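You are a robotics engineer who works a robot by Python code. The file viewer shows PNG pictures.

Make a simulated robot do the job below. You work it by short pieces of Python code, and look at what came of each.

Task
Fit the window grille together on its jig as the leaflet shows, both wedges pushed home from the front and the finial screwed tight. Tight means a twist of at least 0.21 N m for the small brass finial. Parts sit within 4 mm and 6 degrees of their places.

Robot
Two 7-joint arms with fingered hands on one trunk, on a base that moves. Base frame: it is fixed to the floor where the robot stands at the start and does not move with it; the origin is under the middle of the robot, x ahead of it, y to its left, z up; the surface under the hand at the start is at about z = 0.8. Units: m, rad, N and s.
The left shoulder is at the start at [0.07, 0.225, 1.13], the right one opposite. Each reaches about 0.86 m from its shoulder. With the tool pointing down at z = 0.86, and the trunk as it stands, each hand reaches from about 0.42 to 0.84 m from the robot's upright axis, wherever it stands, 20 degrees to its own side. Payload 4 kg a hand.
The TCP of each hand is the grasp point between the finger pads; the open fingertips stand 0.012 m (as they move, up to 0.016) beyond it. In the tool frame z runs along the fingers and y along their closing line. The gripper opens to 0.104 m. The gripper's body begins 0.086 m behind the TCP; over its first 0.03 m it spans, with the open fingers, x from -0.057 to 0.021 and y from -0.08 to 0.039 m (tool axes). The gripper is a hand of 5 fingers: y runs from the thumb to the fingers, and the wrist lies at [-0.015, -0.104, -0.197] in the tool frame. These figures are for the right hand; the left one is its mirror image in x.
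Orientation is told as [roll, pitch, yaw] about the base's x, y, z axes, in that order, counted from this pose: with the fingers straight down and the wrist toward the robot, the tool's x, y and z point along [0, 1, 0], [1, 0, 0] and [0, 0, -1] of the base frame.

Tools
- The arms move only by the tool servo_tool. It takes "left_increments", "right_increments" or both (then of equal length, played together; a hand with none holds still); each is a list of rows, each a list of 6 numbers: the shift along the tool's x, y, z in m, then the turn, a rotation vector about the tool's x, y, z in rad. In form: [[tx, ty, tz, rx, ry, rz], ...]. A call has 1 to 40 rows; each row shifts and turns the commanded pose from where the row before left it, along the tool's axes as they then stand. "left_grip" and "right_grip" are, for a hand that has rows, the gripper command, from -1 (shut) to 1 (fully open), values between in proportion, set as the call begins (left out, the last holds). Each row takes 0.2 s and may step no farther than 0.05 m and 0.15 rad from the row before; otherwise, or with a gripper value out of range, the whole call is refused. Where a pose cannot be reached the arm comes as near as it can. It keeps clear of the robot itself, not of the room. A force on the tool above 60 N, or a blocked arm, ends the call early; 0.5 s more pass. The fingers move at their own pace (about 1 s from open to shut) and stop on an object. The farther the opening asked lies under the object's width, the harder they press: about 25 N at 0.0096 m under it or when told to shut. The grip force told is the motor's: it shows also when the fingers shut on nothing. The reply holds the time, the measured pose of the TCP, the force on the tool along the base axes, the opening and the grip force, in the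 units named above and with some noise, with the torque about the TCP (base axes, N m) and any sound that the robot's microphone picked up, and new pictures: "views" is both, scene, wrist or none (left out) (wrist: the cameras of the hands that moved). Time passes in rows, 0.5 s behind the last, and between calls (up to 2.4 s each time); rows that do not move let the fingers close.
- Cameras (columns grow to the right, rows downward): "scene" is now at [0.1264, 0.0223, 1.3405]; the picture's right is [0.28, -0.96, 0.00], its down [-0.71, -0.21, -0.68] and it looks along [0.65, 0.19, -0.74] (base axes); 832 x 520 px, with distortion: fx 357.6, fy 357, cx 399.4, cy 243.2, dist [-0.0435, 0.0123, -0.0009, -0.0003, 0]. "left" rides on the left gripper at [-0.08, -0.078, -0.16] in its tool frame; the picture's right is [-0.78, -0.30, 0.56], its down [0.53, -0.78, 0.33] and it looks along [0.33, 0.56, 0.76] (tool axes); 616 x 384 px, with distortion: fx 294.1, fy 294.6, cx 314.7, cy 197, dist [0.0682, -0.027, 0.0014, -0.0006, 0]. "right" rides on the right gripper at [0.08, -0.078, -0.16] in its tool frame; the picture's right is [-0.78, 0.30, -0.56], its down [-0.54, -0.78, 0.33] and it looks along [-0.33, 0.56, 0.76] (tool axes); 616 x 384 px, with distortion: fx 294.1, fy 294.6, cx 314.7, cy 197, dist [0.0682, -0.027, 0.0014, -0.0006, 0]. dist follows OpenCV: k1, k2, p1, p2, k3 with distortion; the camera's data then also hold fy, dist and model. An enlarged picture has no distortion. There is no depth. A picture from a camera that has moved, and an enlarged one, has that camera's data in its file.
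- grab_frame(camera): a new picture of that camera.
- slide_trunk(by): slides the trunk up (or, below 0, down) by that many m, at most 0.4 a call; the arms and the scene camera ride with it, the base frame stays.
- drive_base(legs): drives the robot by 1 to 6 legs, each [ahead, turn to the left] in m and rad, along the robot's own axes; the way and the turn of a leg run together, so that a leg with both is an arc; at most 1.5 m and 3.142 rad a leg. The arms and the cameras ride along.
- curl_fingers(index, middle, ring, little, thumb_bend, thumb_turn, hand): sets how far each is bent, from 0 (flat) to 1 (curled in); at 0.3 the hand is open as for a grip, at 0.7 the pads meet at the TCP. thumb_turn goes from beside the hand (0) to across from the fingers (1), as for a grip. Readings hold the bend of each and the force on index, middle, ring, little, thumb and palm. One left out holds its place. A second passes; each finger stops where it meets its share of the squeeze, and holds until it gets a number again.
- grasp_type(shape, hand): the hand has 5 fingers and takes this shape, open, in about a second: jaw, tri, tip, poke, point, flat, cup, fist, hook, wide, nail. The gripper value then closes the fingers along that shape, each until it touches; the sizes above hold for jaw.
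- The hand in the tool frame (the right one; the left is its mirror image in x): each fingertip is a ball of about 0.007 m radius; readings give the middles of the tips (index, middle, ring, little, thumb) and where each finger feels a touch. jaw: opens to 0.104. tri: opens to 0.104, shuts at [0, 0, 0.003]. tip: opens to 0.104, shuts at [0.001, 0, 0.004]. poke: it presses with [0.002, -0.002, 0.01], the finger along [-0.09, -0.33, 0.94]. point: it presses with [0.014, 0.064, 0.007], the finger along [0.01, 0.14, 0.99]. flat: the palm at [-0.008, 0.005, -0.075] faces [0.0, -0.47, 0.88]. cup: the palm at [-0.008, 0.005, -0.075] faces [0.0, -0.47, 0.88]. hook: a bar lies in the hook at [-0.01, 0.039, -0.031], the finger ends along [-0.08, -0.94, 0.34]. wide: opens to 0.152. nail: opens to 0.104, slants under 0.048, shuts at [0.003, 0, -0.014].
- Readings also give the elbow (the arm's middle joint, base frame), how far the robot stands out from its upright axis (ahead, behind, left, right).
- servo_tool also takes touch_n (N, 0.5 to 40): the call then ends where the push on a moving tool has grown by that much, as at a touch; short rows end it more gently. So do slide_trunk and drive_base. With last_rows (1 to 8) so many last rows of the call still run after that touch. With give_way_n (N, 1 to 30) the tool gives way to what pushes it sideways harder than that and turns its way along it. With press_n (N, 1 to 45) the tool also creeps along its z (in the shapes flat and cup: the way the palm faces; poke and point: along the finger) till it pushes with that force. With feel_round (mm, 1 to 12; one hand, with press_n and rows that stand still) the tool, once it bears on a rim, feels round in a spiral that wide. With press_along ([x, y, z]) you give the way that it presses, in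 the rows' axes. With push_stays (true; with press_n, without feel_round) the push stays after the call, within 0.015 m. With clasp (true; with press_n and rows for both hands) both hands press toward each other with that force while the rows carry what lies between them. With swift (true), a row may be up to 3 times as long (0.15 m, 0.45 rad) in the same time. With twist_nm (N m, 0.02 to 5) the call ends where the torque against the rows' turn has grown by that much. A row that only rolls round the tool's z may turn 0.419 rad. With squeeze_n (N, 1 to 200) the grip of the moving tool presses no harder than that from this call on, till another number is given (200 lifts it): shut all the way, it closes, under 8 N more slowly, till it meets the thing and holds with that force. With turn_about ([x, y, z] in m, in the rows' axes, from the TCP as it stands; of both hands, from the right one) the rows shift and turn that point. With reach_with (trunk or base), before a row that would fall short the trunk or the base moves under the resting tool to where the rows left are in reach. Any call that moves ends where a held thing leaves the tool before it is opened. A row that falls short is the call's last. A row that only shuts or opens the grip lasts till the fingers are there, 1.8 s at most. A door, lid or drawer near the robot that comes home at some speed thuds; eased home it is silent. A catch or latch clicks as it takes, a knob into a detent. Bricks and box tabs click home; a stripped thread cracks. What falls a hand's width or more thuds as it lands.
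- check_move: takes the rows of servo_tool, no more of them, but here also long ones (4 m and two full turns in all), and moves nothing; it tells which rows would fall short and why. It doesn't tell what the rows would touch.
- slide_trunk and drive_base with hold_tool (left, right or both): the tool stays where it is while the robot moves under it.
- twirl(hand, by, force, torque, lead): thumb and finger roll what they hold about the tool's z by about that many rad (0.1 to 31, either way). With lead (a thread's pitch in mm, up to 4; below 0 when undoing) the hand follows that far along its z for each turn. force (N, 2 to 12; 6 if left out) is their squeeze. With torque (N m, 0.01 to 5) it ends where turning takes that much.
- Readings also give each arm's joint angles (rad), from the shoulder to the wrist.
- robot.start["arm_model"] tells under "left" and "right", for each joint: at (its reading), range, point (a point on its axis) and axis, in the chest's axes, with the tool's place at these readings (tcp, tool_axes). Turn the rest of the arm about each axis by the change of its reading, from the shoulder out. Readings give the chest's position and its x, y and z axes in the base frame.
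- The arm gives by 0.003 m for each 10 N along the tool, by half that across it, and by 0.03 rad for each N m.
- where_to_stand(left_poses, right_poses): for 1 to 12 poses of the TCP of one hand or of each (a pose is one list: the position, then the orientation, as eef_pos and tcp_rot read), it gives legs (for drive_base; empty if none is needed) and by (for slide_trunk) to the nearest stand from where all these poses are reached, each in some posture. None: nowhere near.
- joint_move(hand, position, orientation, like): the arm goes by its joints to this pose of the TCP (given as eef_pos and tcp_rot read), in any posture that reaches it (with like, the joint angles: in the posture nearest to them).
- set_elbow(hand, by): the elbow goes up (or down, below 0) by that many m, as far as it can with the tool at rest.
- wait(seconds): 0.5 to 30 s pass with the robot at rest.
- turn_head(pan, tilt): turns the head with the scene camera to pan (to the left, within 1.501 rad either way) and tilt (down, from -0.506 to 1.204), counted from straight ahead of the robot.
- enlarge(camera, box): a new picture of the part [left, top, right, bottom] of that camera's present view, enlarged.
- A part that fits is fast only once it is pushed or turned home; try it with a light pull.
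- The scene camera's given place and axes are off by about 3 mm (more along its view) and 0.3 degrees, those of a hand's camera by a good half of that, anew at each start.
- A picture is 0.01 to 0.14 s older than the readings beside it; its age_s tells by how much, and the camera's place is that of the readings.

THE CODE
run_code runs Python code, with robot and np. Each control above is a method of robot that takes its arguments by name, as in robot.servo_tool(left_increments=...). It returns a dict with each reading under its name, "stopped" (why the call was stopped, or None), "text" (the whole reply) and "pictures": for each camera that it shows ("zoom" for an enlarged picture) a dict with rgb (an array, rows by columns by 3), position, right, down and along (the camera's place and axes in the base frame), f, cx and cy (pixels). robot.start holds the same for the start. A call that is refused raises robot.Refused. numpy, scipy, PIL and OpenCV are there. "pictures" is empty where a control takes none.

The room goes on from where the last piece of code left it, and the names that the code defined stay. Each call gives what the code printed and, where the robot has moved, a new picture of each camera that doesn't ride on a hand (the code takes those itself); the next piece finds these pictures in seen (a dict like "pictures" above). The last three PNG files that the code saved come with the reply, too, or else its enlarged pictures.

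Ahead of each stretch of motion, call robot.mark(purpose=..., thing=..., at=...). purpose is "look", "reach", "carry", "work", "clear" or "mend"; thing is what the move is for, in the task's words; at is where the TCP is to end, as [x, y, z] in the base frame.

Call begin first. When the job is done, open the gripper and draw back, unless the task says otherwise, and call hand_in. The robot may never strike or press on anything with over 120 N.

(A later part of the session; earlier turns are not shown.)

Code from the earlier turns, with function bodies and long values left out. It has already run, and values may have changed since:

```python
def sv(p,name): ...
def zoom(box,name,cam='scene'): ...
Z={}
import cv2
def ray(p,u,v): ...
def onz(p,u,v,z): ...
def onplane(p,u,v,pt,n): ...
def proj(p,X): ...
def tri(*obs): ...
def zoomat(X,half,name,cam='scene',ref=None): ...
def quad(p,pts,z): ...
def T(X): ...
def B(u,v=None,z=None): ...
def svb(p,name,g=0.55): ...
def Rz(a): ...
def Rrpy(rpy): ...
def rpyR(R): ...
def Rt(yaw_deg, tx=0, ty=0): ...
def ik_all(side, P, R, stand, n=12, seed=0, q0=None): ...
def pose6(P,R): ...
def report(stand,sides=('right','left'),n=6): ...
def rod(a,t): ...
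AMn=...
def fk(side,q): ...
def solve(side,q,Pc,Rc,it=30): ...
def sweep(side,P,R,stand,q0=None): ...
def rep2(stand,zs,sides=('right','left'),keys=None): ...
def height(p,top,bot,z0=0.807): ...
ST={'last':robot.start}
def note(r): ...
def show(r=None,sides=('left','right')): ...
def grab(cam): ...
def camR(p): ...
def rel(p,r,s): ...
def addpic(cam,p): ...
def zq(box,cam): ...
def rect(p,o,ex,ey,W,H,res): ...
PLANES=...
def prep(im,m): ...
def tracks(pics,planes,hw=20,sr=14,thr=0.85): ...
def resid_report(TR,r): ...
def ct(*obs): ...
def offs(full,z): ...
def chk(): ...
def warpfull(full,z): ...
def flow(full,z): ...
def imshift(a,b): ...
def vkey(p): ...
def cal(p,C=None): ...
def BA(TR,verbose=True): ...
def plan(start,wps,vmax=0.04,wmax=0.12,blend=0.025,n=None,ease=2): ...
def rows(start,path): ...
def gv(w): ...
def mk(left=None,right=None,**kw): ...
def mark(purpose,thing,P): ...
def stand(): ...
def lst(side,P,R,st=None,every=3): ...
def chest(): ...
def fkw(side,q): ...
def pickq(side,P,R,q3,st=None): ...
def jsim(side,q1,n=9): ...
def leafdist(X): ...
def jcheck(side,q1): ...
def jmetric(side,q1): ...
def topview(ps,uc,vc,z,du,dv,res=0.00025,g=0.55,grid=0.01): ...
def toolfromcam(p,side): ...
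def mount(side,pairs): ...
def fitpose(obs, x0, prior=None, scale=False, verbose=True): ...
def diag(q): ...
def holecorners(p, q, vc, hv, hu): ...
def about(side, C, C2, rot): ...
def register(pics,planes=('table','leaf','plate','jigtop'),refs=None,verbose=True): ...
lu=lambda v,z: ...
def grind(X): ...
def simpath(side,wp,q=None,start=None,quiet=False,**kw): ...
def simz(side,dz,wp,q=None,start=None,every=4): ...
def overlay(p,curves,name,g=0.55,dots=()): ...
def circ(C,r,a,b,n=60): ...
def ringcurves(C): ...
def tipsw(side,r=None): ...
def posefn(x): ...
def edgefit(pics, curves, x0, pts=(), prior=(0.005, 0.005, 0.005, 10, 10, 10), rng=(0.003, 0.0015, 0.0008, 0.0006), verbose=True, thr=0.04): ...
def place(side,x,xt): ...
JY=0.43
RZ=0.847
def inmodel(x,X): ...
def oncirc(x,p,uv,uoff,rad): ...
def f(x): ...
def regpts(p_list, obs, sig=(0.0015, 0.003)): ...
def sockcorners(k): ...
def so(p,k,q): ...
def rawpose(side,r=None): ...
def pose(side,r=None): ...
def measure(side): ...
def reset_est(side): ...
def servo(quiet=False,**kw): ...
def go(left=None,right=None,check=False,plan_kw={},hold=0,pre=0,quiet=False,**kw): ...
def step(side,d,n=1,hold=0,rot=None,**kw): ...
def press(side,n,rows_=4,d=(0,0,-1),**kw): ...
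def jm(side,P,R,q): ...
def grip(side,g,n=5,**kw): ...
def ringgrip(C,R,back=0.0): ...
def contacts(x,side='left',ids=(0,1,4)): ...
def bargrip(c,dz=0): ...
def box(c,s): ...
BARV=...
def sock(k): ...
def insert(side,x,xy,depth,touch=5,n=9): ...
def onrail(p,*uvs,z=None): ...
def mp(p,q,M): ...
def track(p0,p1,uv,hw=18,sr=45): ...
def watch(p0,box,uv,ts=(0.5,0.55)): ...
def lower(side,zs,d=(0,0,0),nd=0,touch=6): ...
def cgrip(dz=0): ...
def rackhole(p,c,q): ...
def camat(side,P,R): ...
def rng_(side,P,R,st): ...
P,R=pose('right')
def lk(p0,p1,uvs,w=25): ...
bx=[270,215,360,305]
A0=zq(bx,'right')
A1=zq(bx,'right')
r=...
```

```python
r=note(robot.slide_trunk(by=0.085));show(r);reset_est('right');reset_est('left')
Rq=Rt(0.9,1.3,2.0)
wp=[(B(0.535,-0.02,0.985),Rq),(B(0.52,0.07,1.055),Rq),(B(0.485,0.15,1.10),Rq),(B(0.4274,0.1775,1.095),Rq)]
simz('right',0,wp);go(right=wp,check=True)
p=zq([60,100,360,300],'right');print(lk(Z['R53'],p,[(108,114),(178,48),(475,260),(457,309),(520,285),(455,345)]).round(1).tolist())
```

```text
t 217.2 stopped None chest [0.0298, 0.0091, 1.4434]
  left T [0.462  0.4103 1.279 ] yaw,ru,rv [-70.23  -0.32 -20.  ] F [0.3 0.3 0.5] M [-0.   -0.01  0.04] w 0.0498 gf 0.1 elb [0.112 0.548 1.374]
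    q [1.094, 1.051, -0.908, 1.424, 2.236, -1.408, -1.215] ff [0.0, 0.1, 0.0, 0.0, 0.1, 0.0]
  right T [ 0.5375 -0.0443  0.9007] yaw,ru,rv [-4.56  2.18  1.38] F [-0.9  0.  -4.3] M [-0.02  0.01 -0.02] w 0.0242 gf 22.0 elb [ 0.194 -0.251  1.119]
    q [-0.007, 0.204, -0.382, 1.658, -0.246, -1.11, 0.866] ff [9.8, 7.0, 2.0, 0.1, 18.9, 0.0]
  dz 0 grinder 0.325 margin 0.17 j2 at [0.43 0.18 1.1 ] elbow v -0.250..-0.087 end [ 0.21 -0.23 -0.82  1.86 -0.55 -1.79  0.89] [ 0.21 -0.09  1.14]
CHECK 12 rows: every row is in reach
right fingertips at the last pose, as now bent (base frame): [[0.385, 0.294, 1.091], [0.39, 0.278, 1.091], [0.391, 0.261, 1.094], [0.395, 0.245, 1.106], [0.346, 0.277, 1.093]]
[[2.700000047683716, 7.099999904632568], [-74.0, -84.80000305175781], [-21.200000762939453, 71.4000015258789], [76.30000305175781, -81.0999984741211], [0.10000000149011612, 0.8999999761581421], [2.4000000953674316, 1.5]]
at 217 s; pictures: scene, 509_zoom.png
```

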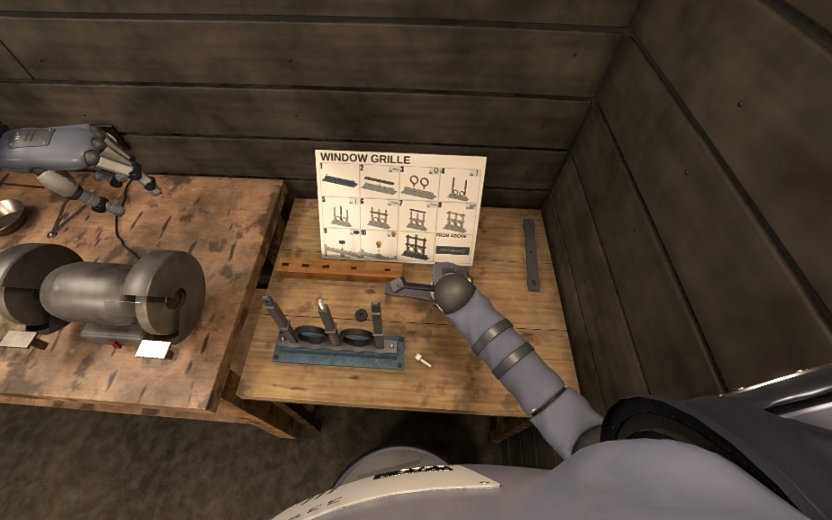

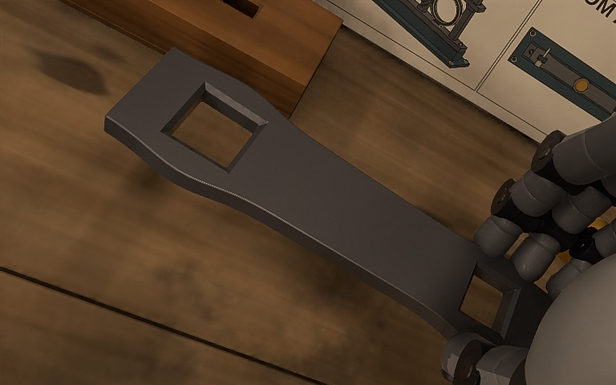

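```python
r=go(right=wp,plan_kw=dict(vmax=0.022,ease=5,blend=0.018),hold=2);print(r['right_fingertips'],r.get('right_touch'))
R55=grab('right');Z['R55']=zq([60,100,360,320],'right');svb(Z['R55'],'a.png')
L55=grab('left');Z['L55']=zq([410,110,530,300],'left');svb(Z['L55'],'b.png')
Z['S55']=zq([230,260,430,370],'scene');svb(Z['S55'],'c.png')
```

```text
t 220.4 stopped stopped in row 14 (right hand): the held thing left the tool; the commanded pose is now the measured one chest [0.0308, 0.006, 1.4437]
  right T [0.5168 0.075  1.0613] yaw,ru,rv [0.89 1.89 1.26] F [-0.3  0.4  0.2] M [0.01 0.04 0.02] w 0.0041 gf 0.0 elb [ 0.285 -0.203  1.141]
    q [0.328, 0.161, -0.723, 1.911, -0.168, -1.679, 0.962] ff [0.0, 0.0, 0.0, 0.1, 0.1, 0.0]
  > right joints allow a turn about the tool's z of: [0.698, -4.363]
  > heard: thud
  > stopped in row 14 (right hand): the held thing left the tool; the commanded pose is now the measured one
    est right [0.5165 0.0744 1.0616]
[[0.0061, 0.0115, 0.0043], [-0.0111, 0.009, 0.0039], [-0.0267, 0.012, 0.0018], [-0.0429, 0.009, -0.0118], [0.0004, -0.0096, 0.003]] None
at 220 s; pictures: scene, a.png, b.png, c.png
```

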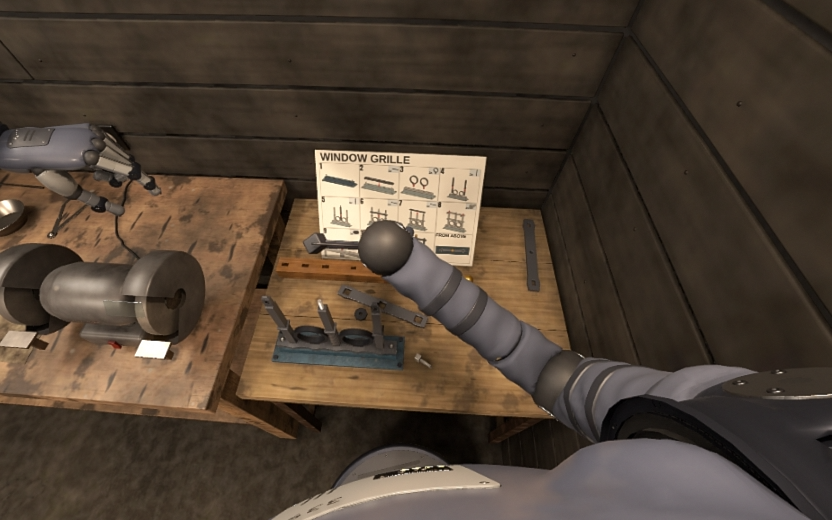

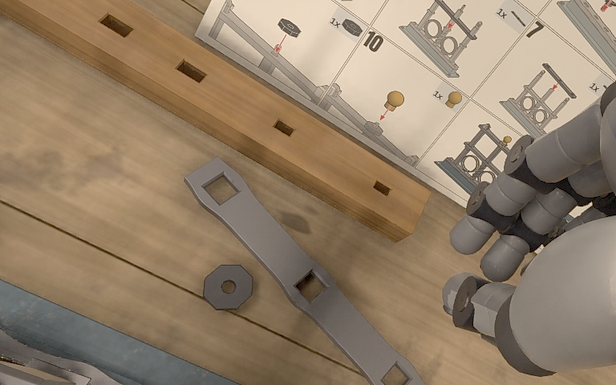

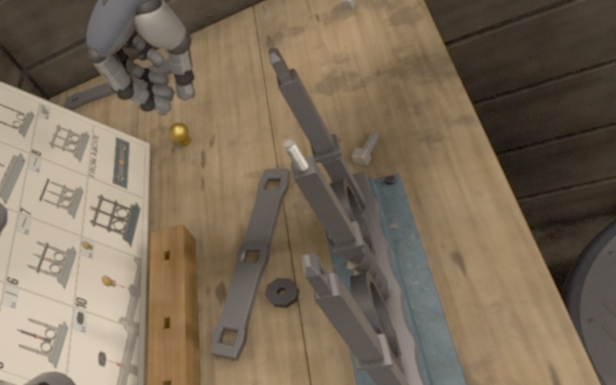

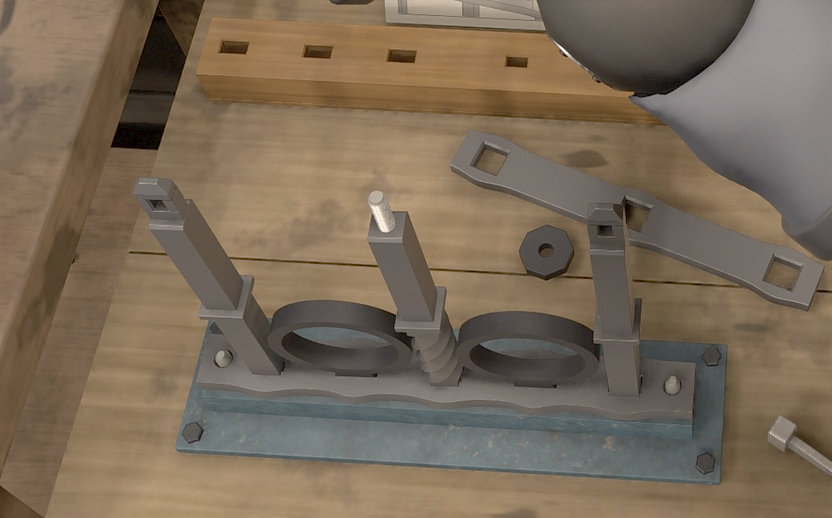

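```python
Z['R55e']=zq([140,175,230,250],'right');svb(Z['R55e'],'a.png')
Z['R55m']=zq([150,180,290,330],'right');svb(Z['R55m'],'b.png')
S55=grab('scene');Z['S55b']=zq([330,270,490,375],'scene')
register([S55,Z['S55'],Z['S55b']],planes=('table','leaf','plate'));register([R55,Z['R55']],planes=('table','leaf','plate'))
cur=[]
for k in (2,0,-2): F=posefn(np.r_[sock(k),RZ,0,0,JY]);cur+=[F(c) for c in BARV[:12]]
overlay(Z['S55'],cur+ringcurves(np.r_[sock(1),RZ+0.0425])+ringcurves(np.r_[sock(-1),RZ+0.0425]),'c.png')
for nm,uv in [('L',(490,158)),('R',(782,274)),('washer',(546,249))]: print(nm,T(onz(cal(Z['S55']),*uv,0.8113)))
for nm,uv in [('L',(221,188)),('M',(311,286)),('washer',(228,287))]: print(nm,T(onz(cal(Z['R55']),*uv,0.8113)))
```

```text
registered scene 235 [ 0.1  0.4  0.6 -0.  -0.2 -0.2] med res 0.31
registered right 176 [-2.3 -0.   0.3  0.6  1.1  1.6] med res 0.11
L [0.5797 0.1811 0.8113]
R [ 0.5133 -0.0071  0.8113]
washer [0.5201 0.1376 0.8113]
L [0.5797 0.1815 0.8113]
M [0.547  0.0871 0.8113]
washer [0.5195 0.1381 0.8113]
at 220 s; pictures: a.png, b.png, c.png
```

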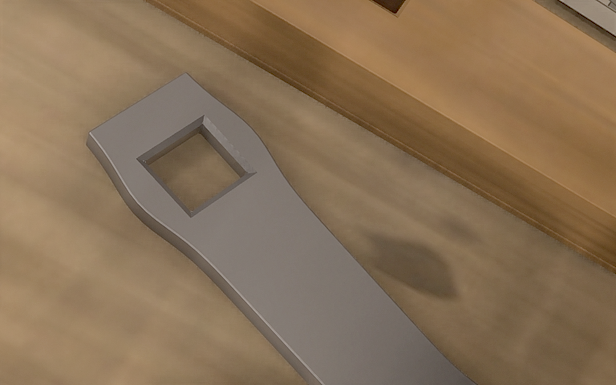

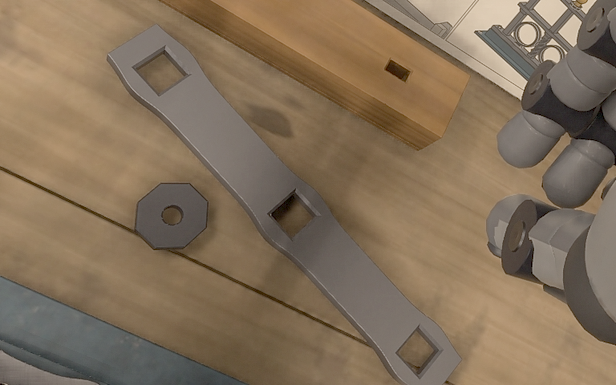

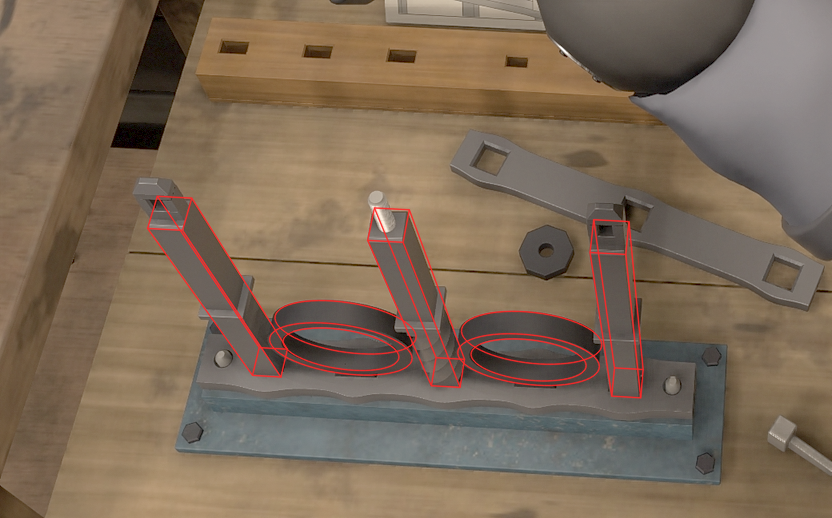

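```python
ps=grab('scene');pr=grab('right');pl=grab('left')
from PIL import Image
Image.fromarray(ps['rgb']).resize((1664,1040),Image.LANCZOS).save('s.png')
Image.fromarray(pr['rgb']).resize((1232,768),Image.LANCZOS).save('r.png')
Image.fromarray(pl['rgb']).resize((1232,768),Image.LANCZOS).save('l.png')
```

```text
at 220 s; pictures: s.png, r.png, l.png
```

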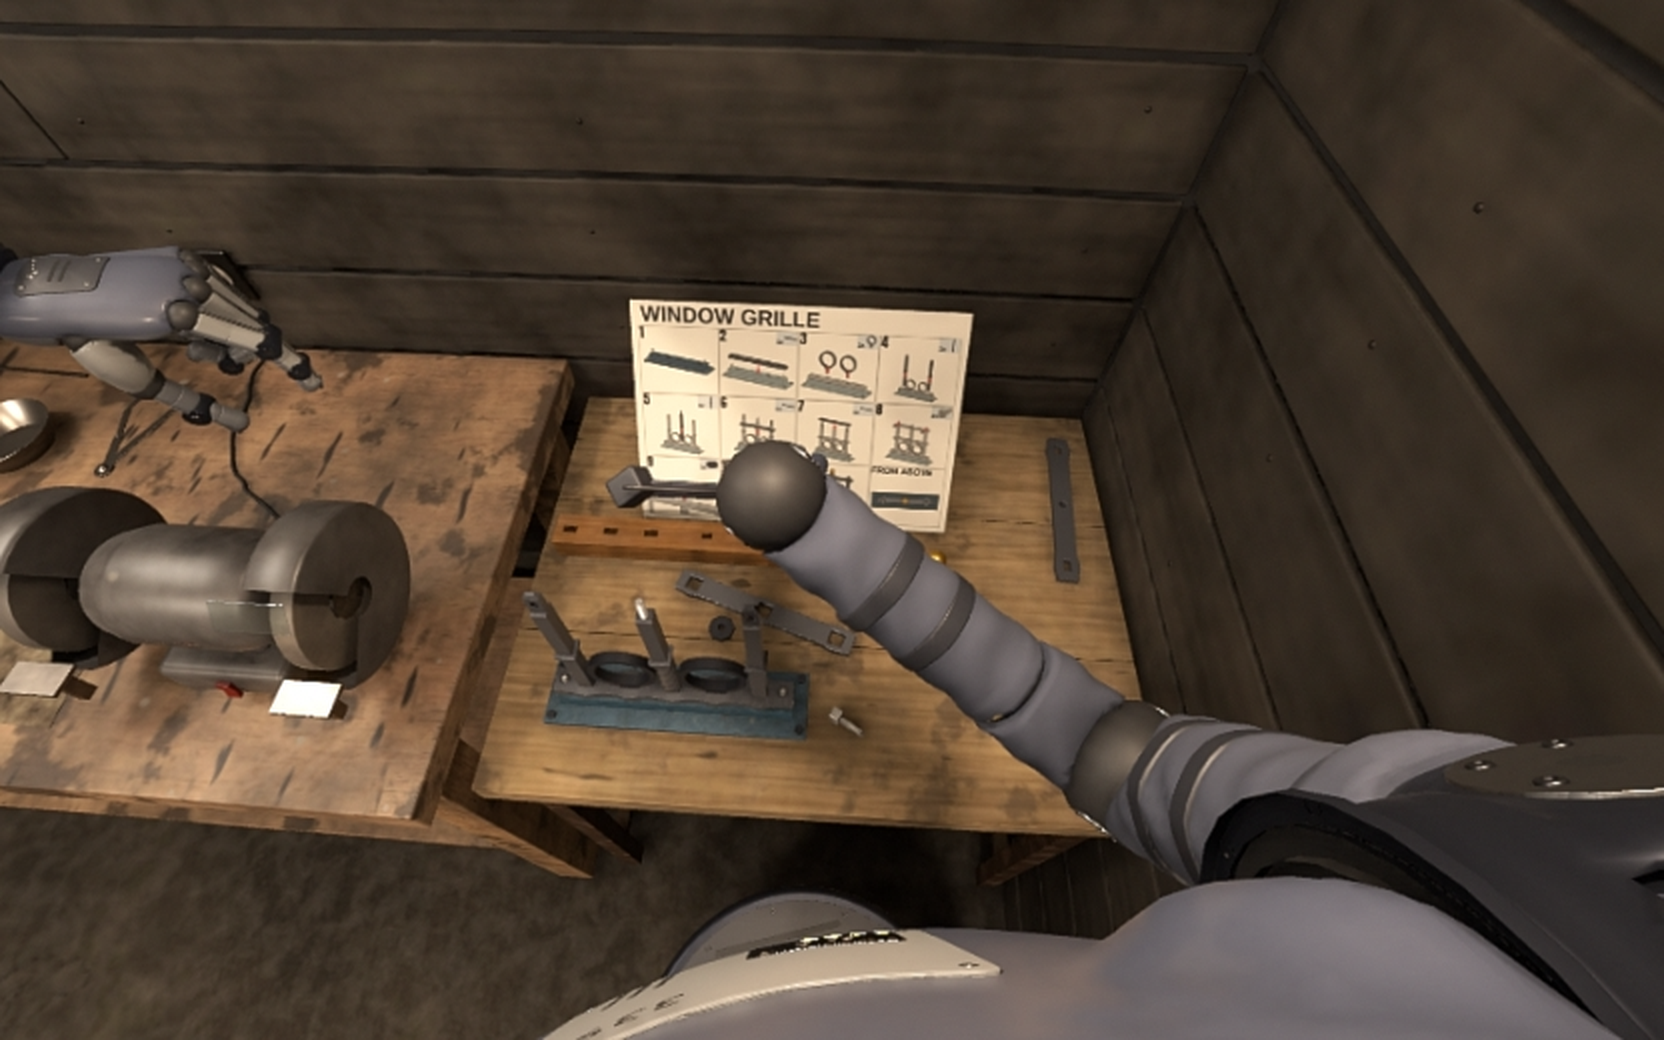

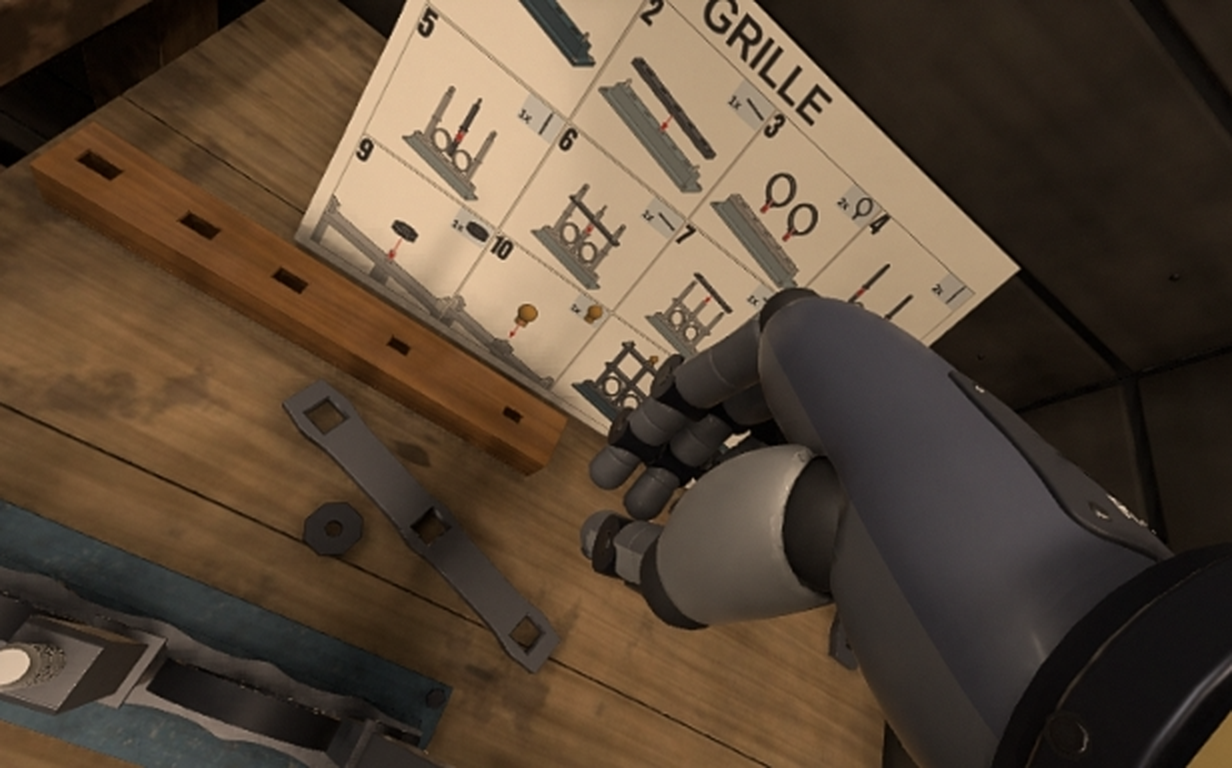

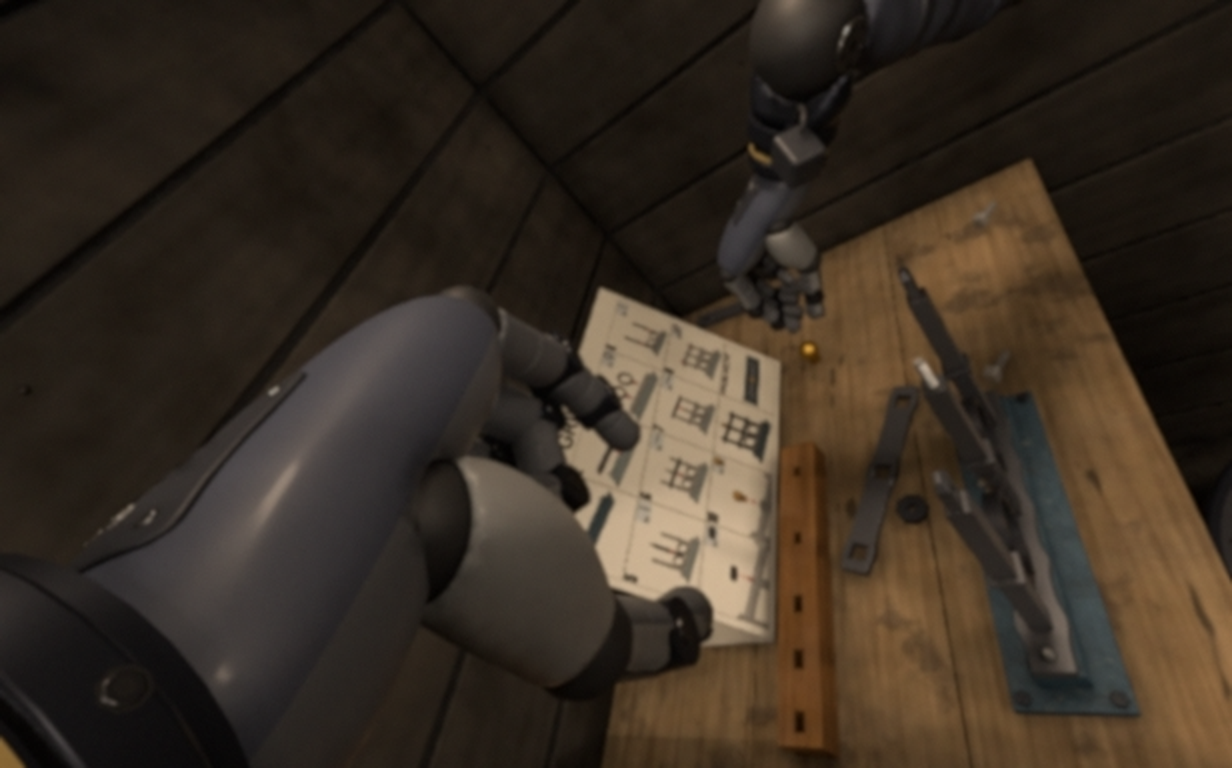

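```python
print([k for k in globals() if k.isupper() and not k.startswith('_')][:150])
print(ST['last']['text'][:1500])
BARS=[(0.4266,0.2777),(0.4274,0.1775),(0.4282,0.0773)]
def bardist(X,top=1.068):
    t=T(X);return min(np.sqrt((t[0]-u)**2+(t[1]-v)**2+max(0,t[2]-top)**2) for u,v in BARS)-0.011
def clr(side,P,R,pts):
    s=1 if side=='right' else -1
    cam=np.array([0.08*s,-0.078,-0.16]);al=np.array([-0.33*s,0.56,0.76]);w=np.array([-0.015*s,-0.104,-0.197])
    ch=cam-0.013*al
    dc=min([bardist(P+R@ch)-0.021]+[bardist(P+R@(ch+(np.array([0,-0.085,-0.165])-ch)*f))-0.006 for f in np.linspace(0,1,6)])
    dw=min(bardist(P+R@(w+(np.array([-0.015*s,-0.02,-0.1])-w)*f))-0.042 for f in np.linspace(0,1,5))
    df=min(bardist(pts[5]+(pts[3]-pts[5])*f)-(0.043+0.04*f) for f in np.linspace(0,1,8))
    wall=min(T(pts[3])[1]-0.083,T(pts[5])[1]-0.043,T(P+R@ch)[1]-0.021)+0.378
    return dc,dw,df,wall
def simc(side,wp,q=None,start=None,dz=0,every=3,**pk):
    c,Rc=chest();c=c+[0,0,dz];q=np.array(ST['last'][side+'_joint angles']) if q is None else q
    if start is None: P,R=pose(side);start=(P+[0,0,dz],R)
    pl=plan(start,wp,**pk);rg=AMn[side]['rg'];o=[]
    for i,(P,R) in enumerate(pl):
        q,J,pts=solve(side,q,Rc.T@(P-c),Rc.T@R)
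        if q is None: print('fail',i,T(P));return
        pw=c+pts@Rc.T;mg=np.minimum(q-rg[:,0],rg[:,1]-q);d=clr(side,P,R,pw);o.append(list(d)+[mg.min()])
        if every and (i%every==0 or i==len(pl)-1): print('  ',T(P).round(3),'cam %.3f wrist %.3f fore %.3f wall %.3f'%d,'m %.2f j%d'%(mg.min(),mg.argmin()+1),'elb',T(pw[3]).round(2))
    print(' min cam,wrist,fore,wall,margin',np.min(o,0).round(3),'n',len(pl),'q',q.round(2))
    return q,pl[-1]
HR=np.array([0.5133,-0.007])
for yaw,tx in [(35,-10),(25,-10),(45,0)]:
    print(yaw,tx)
    Rp=Rt(yaw,tx,0)
    r1=simc('right',[(B(0.52,-0.005,0.99),Rt(yaw*0.7,tx,0)),(B(*HR,0.87),Rp),(B(*HR,0.812),Rp)],every=0)
    if r1: r2=simc('right',[(B(0.515,-0.145,0.812),Rt(-15,tx,0))],q=r1[0],start=r1[1],every=3)
```

```text
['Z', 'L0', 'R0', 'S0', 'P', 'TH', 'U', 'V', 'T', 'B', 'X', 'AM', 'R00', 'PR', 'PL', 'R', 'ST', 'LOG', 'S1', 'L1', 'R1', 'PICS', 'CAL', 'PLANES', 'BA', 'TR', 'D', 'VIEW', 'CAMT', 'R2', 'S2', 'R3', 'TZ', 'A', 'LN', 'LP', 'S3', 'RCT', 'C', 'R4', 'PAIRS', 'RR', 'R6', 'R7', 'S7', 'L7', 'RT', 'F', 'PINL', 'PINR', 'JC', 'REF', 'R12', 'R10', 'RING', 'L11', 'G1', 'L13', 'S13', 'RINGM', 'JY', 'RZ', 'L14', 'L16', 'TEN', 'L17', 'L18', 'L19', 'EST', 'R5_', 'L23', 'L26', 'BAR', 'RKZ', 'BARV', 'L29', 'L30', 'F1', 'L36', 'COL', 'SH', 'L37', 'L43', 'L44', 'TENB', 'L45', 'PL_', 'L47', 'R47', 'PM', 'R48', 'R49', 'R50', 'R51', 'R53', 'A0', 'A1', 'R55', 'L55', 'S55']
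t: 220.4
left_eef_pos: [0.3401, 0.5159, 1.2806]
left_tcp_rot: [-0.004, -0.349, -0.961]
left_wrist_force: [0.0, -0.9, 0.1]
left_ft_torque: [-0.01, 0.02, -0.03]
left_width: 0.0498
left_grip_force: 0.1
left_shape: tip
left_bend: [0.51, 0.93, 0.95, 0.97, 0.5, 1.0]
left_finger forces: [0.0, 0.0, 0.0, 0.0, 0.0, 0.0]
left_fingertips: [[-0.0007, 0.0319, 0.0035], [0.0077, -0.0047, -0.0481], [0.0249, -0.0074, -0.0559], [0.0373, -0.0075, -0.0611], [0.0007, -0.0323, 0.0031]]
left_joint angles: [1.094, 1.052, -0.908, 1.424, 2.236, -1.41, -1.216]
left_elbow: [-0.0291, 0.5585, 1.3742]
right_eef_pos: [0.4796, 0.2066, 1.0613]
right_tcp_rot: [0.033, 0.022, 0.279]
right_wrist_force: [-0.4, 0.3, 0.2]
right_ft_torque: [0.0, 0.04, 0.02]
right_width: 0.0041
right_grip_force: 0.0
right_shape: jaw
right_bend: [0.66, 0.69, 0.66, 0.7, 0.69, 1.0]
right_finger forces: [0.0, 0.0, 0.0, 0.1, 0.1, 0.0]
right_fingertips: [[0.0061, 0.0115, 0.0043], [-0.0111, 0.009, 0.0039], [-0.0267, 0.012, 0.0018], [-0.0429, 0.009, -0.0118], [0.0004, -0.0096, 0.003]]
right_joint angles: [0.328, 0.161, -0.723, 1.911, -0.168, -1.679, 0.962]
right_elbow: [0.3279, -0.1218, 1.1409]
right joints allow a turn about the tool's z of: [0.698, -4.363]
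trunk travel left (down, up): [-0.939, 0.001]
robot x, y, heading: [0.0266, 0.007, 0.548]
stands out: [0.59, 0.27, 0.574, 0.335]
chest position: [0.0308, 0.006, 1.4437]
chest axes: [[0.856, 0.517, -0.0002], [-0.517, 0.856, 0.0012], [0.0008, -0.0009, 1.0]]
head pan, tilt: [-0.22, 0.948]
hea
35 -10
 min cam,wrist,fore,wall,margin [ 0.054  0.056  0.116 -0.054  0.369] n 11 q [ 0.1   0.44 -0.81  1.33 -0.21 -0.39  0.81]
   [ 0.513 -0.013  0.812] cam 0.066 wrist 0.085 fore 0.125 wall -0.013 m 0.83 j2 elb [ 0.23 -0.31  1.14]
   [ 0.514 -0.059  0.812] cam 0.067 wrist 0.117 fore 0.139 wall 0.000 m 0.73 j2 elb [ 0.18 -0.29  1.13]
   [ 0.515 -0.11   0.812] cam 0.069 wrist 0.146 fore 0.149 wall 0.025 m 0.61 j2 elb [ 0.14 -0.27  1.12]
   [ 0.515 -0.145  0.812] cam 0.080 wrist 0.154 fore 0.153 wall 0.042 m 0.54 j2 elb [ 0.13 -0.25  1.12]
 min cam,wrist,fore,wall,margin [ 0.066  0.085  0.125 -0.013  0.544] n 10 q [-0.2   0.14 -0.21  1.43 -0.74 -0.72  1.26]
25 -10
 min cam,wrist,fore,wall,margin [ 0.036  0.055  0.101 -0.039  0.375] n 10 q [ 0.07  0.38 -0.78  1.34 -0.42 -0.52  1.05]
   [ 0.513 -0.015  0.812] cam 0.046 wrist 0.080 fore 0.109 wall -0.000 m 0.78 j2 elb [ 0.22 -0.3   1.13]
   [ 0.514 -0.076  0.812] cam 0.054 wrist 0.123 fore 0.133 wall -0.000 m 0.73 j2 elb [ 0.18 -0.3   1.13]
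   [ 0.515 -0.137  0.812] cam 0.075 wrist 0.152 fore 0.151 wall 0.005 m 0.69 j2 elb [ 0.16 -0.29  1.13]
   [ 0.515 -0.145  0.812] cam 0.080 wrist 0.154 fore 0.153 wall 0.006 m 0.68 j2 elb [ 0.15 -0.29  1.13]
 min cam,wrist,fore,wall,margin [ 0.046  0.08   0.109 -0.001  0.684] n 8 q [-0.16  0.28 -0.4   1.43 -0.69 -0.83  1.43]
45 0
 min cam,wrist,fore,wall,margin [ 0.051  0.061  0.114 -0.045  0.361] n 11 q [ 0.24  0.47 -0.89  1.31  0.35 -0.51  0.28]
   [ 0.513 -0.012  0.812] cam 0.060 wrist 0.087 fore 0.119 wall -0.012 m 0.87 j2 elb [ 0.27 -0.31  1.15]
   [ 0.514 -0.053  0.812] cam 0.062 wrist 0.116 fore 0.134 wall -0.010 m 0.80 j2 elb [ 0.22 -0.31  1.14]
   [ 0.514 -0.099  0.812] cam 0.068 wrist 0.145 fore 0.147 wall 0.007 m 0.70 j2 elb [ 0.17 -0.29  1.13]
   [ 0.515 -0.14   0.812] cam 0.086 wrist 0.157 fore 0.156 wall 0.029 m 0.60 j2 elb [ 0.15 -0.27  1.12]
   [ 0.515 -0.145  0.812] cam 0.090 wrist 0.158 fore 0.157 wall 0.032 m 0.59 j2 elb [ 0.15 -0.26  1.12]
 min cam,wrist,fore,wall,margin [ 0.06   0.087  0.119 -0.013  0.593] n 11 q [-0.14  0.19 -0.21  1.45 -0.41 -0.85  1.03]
at 220 s; pictures: none, as the robot has not moved
```

```python
for yaw,tx,ty in [(0,0,20),(10,0,15),(-10,0,25),(20,0,10),(30,0,0),(15,5,15)]:
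    print(yaw,tx,ty)
    Rp=Rt(yaw,tx,ty)
    r1=simc('right',[(B(0.52,0.0,0.99),Rt(yaw*0.7,tx,ty*0.7)),(B(*HR,0.87),Rp),(B(*HR,0.812),Rp)],every=0)
    if r1: r2=simc('right',[(B(0.515,-0.145,0.812),Rt(-15,tx,0))],q=r1[0],start=r1[1],every=0)
print('postures now');o=lst('right',*pose('right'))
print('postures at poke');o=lst('right',B(*HR,0.86),Rt(25,0,5))
```

```text
0 0 20
 min cam,wrist,fore,wall,margin [ 0.027  0.059  0.106 -0.015  0.371] n 10 q [ 0.    0.3  -0.56  1.34 -0.16 -0.54  1.18]
 min cam,wrist,fore,wall,margin [ 0.035  0.101  0.117 -0.007  0.707] n 6 q [-0.09  0.35 -0.42  1.45 -0.36 -0.91  1.23]
10 0 15
 min cam,wrist,fore,wall,margin [ 0.027  0.059  0.107 -0.022  0.372] n 10 q [ 0.06  0.35 -0.63  1.34 -0.02 -0.55  0.96]
 min cam,wrist,fore,wall,margin [0.034 0.099 0.117 0.    0.717] n 7 q [-0.11  0.32 -0.38  1.45 -0.37 -0.9   1.19]
-10 0 25
 min cam,wrist,fore,wall,margin [ 0.029  0.058  0.103 -0.007  0.371] n 10 q [-0.05  0.24 -0.49  1.34 -0.34 -0.52  1.42]
 min cam,wrist,fore,wall,margin [ 0.037  0.1    0.116 -0.015  0.656] n 6 q [-0.07  0.38 -0.47  1.45 -0.34 -0.93  1.28]
20 0 10
 min cam,wrist,fore,wall,margin [ 0.029  0.059  0.108 -0.027  0.373] n 10 q [ 0.11  0.39 -0.71  1.33  0.08 -0.56  0.76]
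 min cam,wrist,fore,wall,margin [ 0.035  0.096  0.115 -0.001  0.691] n 8 q [-0.12  0.29 -0.34  1.45 -0.38 -0.89  1.16]
30 0 0
 min cam,wrist,fore,wall,margin [ 0.024  0.059  0.093 -0.026  0.366] n 10 q [ 0.16  0.4  -0.8   1.34  0.01 -0.63  0.66]
 min cam,wrist,fore,wall,margin [ 0.032  0.082  0.099 -0.003  0.712] n 9 q [-0.11  0.31 -0.37  1.45 -0.37 -0.9   1.19]
15 5 15
 min cam,wrist,fore,wall,margin [ 0.031  0.062  0.113 -0.018  0.368] n 10 q [ 0.11  0.36 -0.64  1.31  0.24 -0.61  0.71]
 min cam,wrist,fore,wall,margin [0.038 0.104 0.121 0.002 0.717] n 7 q [-0.08  0.32 -0.35  1.45 -0.23 -0.95  1.08]
postures now
  m0.05 [ 1.83  0.07 -2.52  1.92  0.84 -1.01  2.5 ] [ 0.475 -0.12   1.513]
  m0.27 [ 1.66  0.26 -2.29  1.92  0.76 -1.2   2.3 ] [ 0.491 -0.176  1.459]
  m0.52 [ 1.45  0.4  -2.04  1.92  0.65 -1.36  2.1 ] [ 0.488 -0.218  1.398]
  m0.51 [ 1.22  0.47 -1.77  1.92  0.53 -1.5   1.9 ] [ 0.471 -0.245  1.336]
  m0.41 [ 0.98  0.48 -1.5   1.92  0.39 -1.6   1.7 ] [ 0.441 -0.258  1.278]
  m0.36 [ 0.83  0.46 -1.32  1.92  0.29 -1.65  1.56] [ 0.416 -0.259  1.241]
  m0.32 [ 0.61  0.38 -1.07  1.92  0.12 -1.69  1.33] [ 0.371 -0.248  1.192]
  m0.31 [ 0.41  0.25 -0.83  1.92 -0.07 -1.7   1.09] [ 0.317 -0.223  1.153]
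  m0.35 [ 0.25  0.07 -0.62  1.92 -0.26 -1.66  0.84] [ 0.26  -0.182  1.129]
  m0.26 [ 0.13 -0.14 -0.43  1.92 -0.44 -1.56  0.59] [ 0.203 -0.128  1.124]
  m0.01 [ 0.04 -0.39 -0.26  1.92 -0.6  -1.43  0.35] [ 0.154 -0.065  1.141]
postures at poke
  m0.02 [ 1.24  0.38 -2.55  1.54 -0.08 -0.74  2.45] [ 0.47  -0.224  1.328]
  m0.28 [ 1.1   0.52 -2.28  1.54 -0.06 -0.72  2.15] [ 0.45  -0.271  1.3  ]
  m0.57 [ 0.93  0.61 -2.    1.54 -0.03 -0.71  1.87] [ 0.422 -0.305  1.269]
  m0.87 [ 0.73  0.66 -1.7   1.54  0.01 -0.71  1.6 ] [ 0.387 -0.327  1.239]
  m0.98 [ 0.6   0.66 -1.5   1.54  0.03 -0.71  1.43] [ 0.362 -0.335  1.219]
  m0.98 [ 0.4   0.63 -1.2   1.54  0.05 -0.72  1.16] [ 0.321 -0.337  1.19 ]
  m0.94 [ 0.22  0.54 -0.91  1.54  0.08 -0.73  0.88] [ 0.277 -0.327  1.162]
  m0.81 [ 0.07  0.4  -0.63  1.54  0.1  -0.75  0.59] [ 0.231 -0.302  1.138]
  m0.63 [-0.03  0.23 -0.38  1.54  0.12 -0.78  0.28] [ 0.188 -0.261  1.12 ]
  m0.42 [-0.09  0.02 -0.14  1.54  0.12 -0.8  -0.03] [ 0.154 -0.206  1.113]
  m0.21 [-0.09 -0.19  0.1   1.54  0.11 -0.83 -0.34] [ 0.135 -0.142  1.119]
at 220 s; pictures: none, as the robot has not moved
```

```python
def jclr(side,q1,n=21,every=4,q0=None):
    q0=np.array(ST['last'][side+'_joint angles']) if q0 is None else q0;o=[]
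    for i,f in enumerate(np.linspace(0,1,n)):
        p,R,pts=fkw(side,q0+(q1-q0)*f);d=clr(side,p,R,pts);o.append(d)
        if every and i%every==0: print('  ',T(p).round(3),'cam %.3f wrist %.3f fore %.3f wall %.3f'%d,'z',T(R[:,2]).round(2))
    print(' min',np.min(o,0).round(3))
Rp=Rt(25,0,8)
Pa=B(*HR,0.91)
m,qa,e=pickq('right',Pa,Rp,-0.15);print(m,qa.round(2),e)
jclr('right',qa)
r1=simc('right',[(B(*HR,0.812),Rp)],q=qa,start=(Pa,Rp),every=0)
r2=simc('right',[(B(0.53,-0.145,0.812),Rt(-10,0,0))],q=r1[0],start=r1[1],every=0)
r3=simc('right',[(B(0.53,-0.145,0.86),Rt(-10,0,0)),(B(0.55,-0.05,0.86),Rt(-12,0,0)),(B(0.55,-0.05,0.812),Rt(-12,0,0))],q=r2[0],start=r2[1],every=0)
r4=simc('right',[(B(0.55,-0.05,0.84),Rt(-15,0,10)),(B(0.585,-0.05,0.84),Rt(-25,0,10))],q=r3[0],start=r3[1],every=0)
r5=simc('right',[(B(0.585,-0.05,0.87),Rt(-22,0,5)),(B(0.535,-0.02,0.985),Rt(-10,0,0)),(B(0.52,0.07,1.055),Rt(0,0,0)),(B(0.485,0.15,1.10),Rt(0,0,0)),(B(0.4274,0.1775,1.095),Rt(0,0,0))],q=r4[0],start=r4[1],every=2)
print(PLANES)
```

```text
0.45562617017116236 [-0.1   0.05 -0.13  1.71  0.18 -0.96 -0.01] [ 0.1533 -0.2168  1.1138]
   [0.517 0.074 1.061] cam 0.137 wrist 0.066 fore 0.126 wall 0.091 z [-0.02  0.03 -1.  ]
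   [0.517 0.071 1.032] cam 0.119 wrist 0.053 fore 0.113 wall 0.089 z [-0.08  0.05 -1.  ]
   [0.517 0.062 1.002] cam 0.091 wrist 0.048 fore 0.102 wall 0.087 z [-0.12  0.07 -0.99]
   [0.517 0.047 0.972] cam 0.058 wrist 0.051 fore 0.092 wall 0.084 z [-0.12  0.1  -0.99]
   [0.516 0.024 0.941] cam 0.034 wrist 0.067 fore 0.097 wall 0.081 z [-0.1   0.12 -0.99]
   [ 0.513 -0.009  0.91 ] cam 0.041 wrist 0.091 fore 0.118 wall 0.078 z [-0.06  0.13 -0.99]
 min [0.032 0.048 0.092 0.078]
 min cam,wrist,fore,wall,margin [0.036 0.09  0.113 0.079 0.452] n 5 q [-0.04  0.05 -0.16  1.33  0.24 -0.64 -0.08]
 min cam,wrist,fore,wall,margin [0.039 0.095 0.117 0.087 0.227] n 8 q [-0.1  -0.17  0.28  1.42 -0.35 -0.65  0.32]
 min cam,wrist,fore,wall,margin [0.03  0.069 0.067 0.143 0.042] n 7 q [ 0.04 -0.35  0.28  1.25 -0.71 -0.63  0.56]
 min cam,wrist,fore,wall,margin [0.032 0.074 0.07  0.201 0.005] n 5 q [ 0.12 -0.4   0.4   1.29 -0.68 -0.64  0.68]
   [ 0.584 -0.049  0.851] cam 0.077 wrist 0.079 fore 0.067 wall 0.229 m -0.00 j2 elb [ 0.18 -0.07  1.14]
   [ 0.569 -0.041  0.905] cam 0.055 wrist 0.067 fore 0.061 wall 0.242 m -0.06 j2 elb [ 0.15 -0.05  1.15]
   [ 0.542 -0.022  0.969] cam 0.054 wrist 0.072 fore 0.083 wall 0.258 m -0.13 j2 elb [ 0.13 -0.04  1.16]
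   [0.528 0.025 1.02 ] cam 0.098 wrist 0.061 fore 0.104 wall 0.281 m -0.21 j2 elb [ 0.12 -0.01  1.17]
   [0.514 0.083 1.062] cam 0.132 wrist 0.061 fore 0.133 wall 0.307 m -0.31 j2 elb [0.11 0.01 1.19]
   [0.485 0.14  1.092] cam 0.170 wrist 0.085 fore 0.173 wall 0.330 m -0.41 j2 elb [0.09 0.03 1.22]
   [0.438 0.172 1.096] cam 0.180 wrist 0.077 fore 0.191 wall 0.327 m -0.44 j2 elb [0.06 0.03 1.23]
   [0.427 0.178 1.095] cam 0.183 wrist 0.076 fore 0.194 wall 0.325 m -0.43 j2 elb [0.05 0.03 1.23]
 min cam,wrist,fore,wall,margin [ 0.046  0.058  0.061  0.229 -0.439] n 14 q [-0.29 -0.83 -0.48  1.82 -1.15 -1.21  0.42]
{'table': (array([0.7679, 0.6103, 0.8012]), array([ 0.2597, -0.9657, -0.    ]), array([-0.9657, -0.2597, -0.    ]), 1520, 1180, 0.0005), 'leaf': (array([0.7309, 0.4865, 1.07  ]), array([ 0.2658, -0.964 ,  0.    ]), array([-0.4829, -0.1299, -0.866 ]), 880, 600, 0.0005), 'jigtop': (array([0.3559, 0.4478, 0.836 ]), array([ 0.2597, -0.9657, -0.    ]), array([-0.9657, -0.2597, -0.    ]), 660, 130, 0.0005), 'rails': (array([0.8921, 0.0328, 0.8135]), array([ 0.2597, -0.9657, -0.    ]), array([-0.9657, -0.2597, -0.    ]), 330, 660, 0.0005), 'plate': (array([0.3691, 0.4565, 0.8095]), array([ 0.2597, -0.9657, -0.    ]), array([-0.9657, -0.2597, -0.    ]), 680, 200, 0.0005), 'rail': (array([0.3537, 0.4368, 0.847 ]), array([ 0.2597, -0.9657, -0.    ]), array([-0.9657, -0.2597, -0.    ]), 610, 110, 0.0005)}
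at 220 s; pictures: none, as the robot has not moved
```

```python
Rp=Rt(12,0,14)
Pa=B(*HR,0.90)
m,qa,e=pickq('right',Pa,Rp,-0.25);print(m,qa.round(2),e)
jclr('right',qa)
r1=simc('right',[(B(*HR,0.812),Rp)],q=qa,start=(Pa,Rp),every=0)
r2=simc('right',[(B(0.53,-0.175,0.812),Rt(-3,0,3))],q=r1[0],start=r1[1],every=0)
r3=simc('right',[(B(0.53,-0.175,0.86),Rt(-3,0,0)),(B(0.535,-0.075,0.86),Rt(-3,0,0)),(B(0.535,-0.075,0.812),Rt(-3,0,0))],q=r2[0],start=r2[1],every=0)
r4=simc('right',[(B(0.54,-0.07,0.835),Rt(-5,0,10)),(B(0.5826,-0.0325,0.835),Rt(-25,0,10))],q=r3[0],start=r3[1],every=0)
r5=simc('right',[(B(0.58,-0.035,0.87),Rt(-22,0,5)),(B(0.535,-0.02,0.985),Rt(-10,0,0)),(B(0.52,0.07,1.055),Rt(0,0,0)),(B(0.485,0.15,1.10),Rt(0,0,0)),(B(0.4274,0.1775,1.095),Rt(0,0,0))],q=r4[0],start=r4[1],every=2)
```

```text
0.5749018741314784 [-0.11  0.17 -0.26  1.69  0.1  -0.85  0.45] [ 0.1612 -0.2527  1.1177]
   [0.517 0.074 1.061] cam 0.137 wrist 0.066 fore 0.126 wall 0.091 z [-0.02  0.03 -1.  ]
   [0.519 0.069 1.027] cam 0.115 wrist 0.050 fore 0.109 wall 0.082 z [-0.06  0.08 -1.  ]
   [0.52  0.059 0.993] cam 0.083 wrist 0.044 fore 0.091 wall 0.072 z [-0.09  0.12 -0.99]
   [0.519 0.044 0.961] cam 0.049 wrist 0.049 fore 0.082 wall 0.062 z [-0.1   0.17 -0.98]
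   [0.517 0.021 0.93 ] cam 0.025 wrist 0.068 fore 0.090 wall 0.052 z [-0.08  0.21 -0.97]
   [ 0.513 -0.009  0.9  ] cam 0.034 wrist 0.094 fore 0.116 wall 0.042 z [-0.05  0.24 -0.97]
 min [0.023 0.043 0.082 0.042]
 min cam,wrist,fore,wall,margin [0.031 0.093 0.113 0.044 0.539] n 5 q [-0.05  0.14 -0.29  1.34  0.1  -0.57  0.43]
 min cam,wrist,fore,wall,margin [0.038 0.102 0.12  0.019 0.545] n 7 q [-0.17  0.22 -0.05  1.43 -0.07 -0.65  0.54]
 min cam,wrist,fore,wall,margin [0.037 0.109 0.108 0.019 0.404] n 7 q [-0.06  0.   -0.11  1.36 -0.4  -0.74  0.67]
 min cam,wrist,fore,wall,margin [0.041 0.064 0.063 0.088 0.185] n 7 q [ 0.08 -0.22  0.07  1.25 -0.67 -0.76  1.01]
   [ 0.581 -0.033  0.848] cam 0.069 wrist 0.062 fore 0.061 wall 0.176 m 0.18 j2 elb [ 0.18 -0.12  1.12]
   [ 0.564 -0.03   0.911] cam 0.047 wrist 0.058 fore 0.057 wall 0.176 m 0.17 j2 elb [ 0.16 -0.12  1.12]
   [ 0.537 -0.014  0.981] cam 0.061 wrist 0.070 fore 0.088 wall 0.180 m 0.15 j2 elb [ 0.14 -0.11  1.12]
   [0.525 0.042 1.033] cam 0.112 wrist 0.058 fore 0.108 wall 0.207 m 0.08 j2 elb [ 0.15 -0.09  1.13]
   [0.504 0.105 1.075] cam 0.145 wrist 0.068 fore 0.132 wall 0.244 m -0.03 j2 elb [ 0.15 -0.05  1.15]
   [0.462 0.16  1.097] cam 0.176 wrist 0.081 fore 0.168 wall 0.270 m -0.13 j2 elb [ 0.13 -0.02  1.16]
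   [0.427 0.178 1.095] cam 0.183 wrist 0.076 fore 0.188 wall 0.270 m -0.14 j2 elb [ 0.11 -0.03  1.17]
 min cam,wrist,fore,wall,margin [ 0.045  0.058  0.056  0.176 -0.144] n 13 q [-0.06 -0.55 -0.62  1.82 -0.93 -1.52  0.6 ]
at 220 s; pictures: none, as the robot has not moved
```

```python
m,qa,e=pickq('right',Pa,Rp,-0.15);print(m,qa.round(2),e);jclr('right',qa,every=0)
mark('mend','middle rail',Pa)
r=note(robot.grasp_type(shape='poke',hand='right'));print(r['right_fingertips'],r['right_bend'])
r=jm('right',Pa,Rp,qa);print(r['right_fingertips'],r['right_joint angles'],T(r['right_elbow']))
Z['a']=grab('right');Z['b']=grab('scene')
pc=cal(Z['a']);uv=proj(pc,B(*HR,0.8113));print(uv)
Z['za']=zq([uv[0]-90,uv[1]-70,uv[0]+90,uv[1]+50],'right')
def sq(c,yaw,a,z):
    y=np.radians(yaw);ex=np.array([np.cos(y),np.sin(y)]);ey=np.array([-np.sin(y),np.cos(y)])
    return np.array([B(*(c+ex*i*a/2+ey*j*a/2),z) for i,j in[(1,1),(1,-1),(-1,-1),(-1,1),(1,1)]])
overlay(Z['za'],[sq(HR,-19.4,0.0174,0.8113)],'a.png',dots=[(X,0.007) for X in tipsw('right')])
```

```text
0.42555561397364633 [-0.14  0.02 -0.12  1.69  0.1  -0.87  0.24] [ 0.1392 -0.211   1.1142]
 min [0.026 0.046 0.085 0.084]
[[0.0025, 0.0039, 0.004], [-0.009, -0.0031, -0.0415], [-0.0255, -0.0075, -0.0497], [-0.0395, -0.008, -0.0562], [0.0108, 0.0008, -0.0373]] [0.7, 0.9, 0.91, 0.92, 1.0, 0.93]
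t 223.7 stopped None chest [0.0293, 0.0087, 1.4441]
  right T [ 0.5146 -0.0059  0.8996] yaw,ru,rv [11.85 13.98  0.12] F [ 0.1 -0.2  0.6] M [ 0.01 -0.   -0.04] w 0.0 gf 0.0 elb [ 0.147 -0.227  1.113]
    q [-0.122, 0.089, -0.175, 1.684, 0.11, -0.866, 0.321] ff [0.0, 0.0, 0.0, 0.1, 0.0, 0.0]
[[0.0021, -0.0002, 0.0036], [-0.0096, -0.0039, -0.0462], [-0.0246, -0.0061, -0.0551], [-0.0364, -0.0085, -0.0624], [0.0064, -0.0029, -0.0406]] [-0.122, 0.089, -0.175, 1.684, 0.11, -0.866, 0.321] [ 0.1468 -0.2267  1.1129]
[273.5365 282.276 ]
at 224 s; pictures: scene, a.png
```

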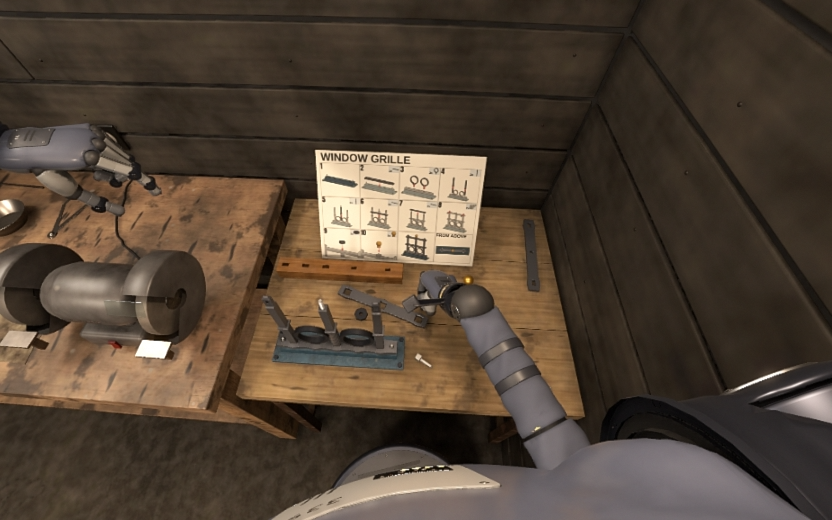

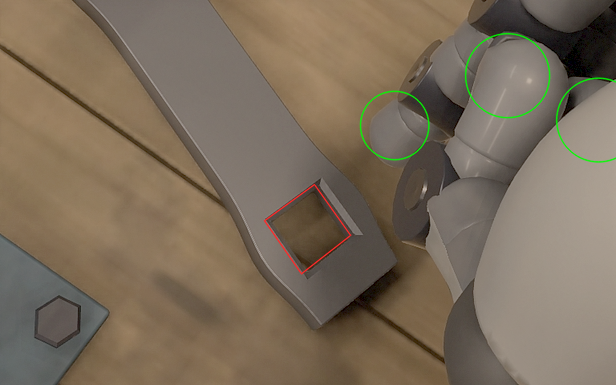

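```python
cs=np.array([T(onz(cal(Z['za']),u,v,0.8113)) for u,v in [(265,220),(320,178),(363,235),(307,277)]]);print(cs.round(4),cs.mean(0),np.linalg.norm(cs-np.roll(cs,1,0),axis=1))
Z['zb']=zq([uv[0]-30,uv[1]-25,uv[0]+42,uv[1]+20],'right');svb(Z['zb'],'a.png')
```

```text
[[ 0.5082  0.0039  0.8113]
 [ 0.5269 -0.0021  0.8113]
 [ 0.5208 -0.0212  0.8113]
 [ 0.5024 -0.0142  0.8113]] [ 0.5146 -0.0084  0.8113] [0.0191 0.0196 0.02   0.0197]
at 224 s; pictures: a.png
```

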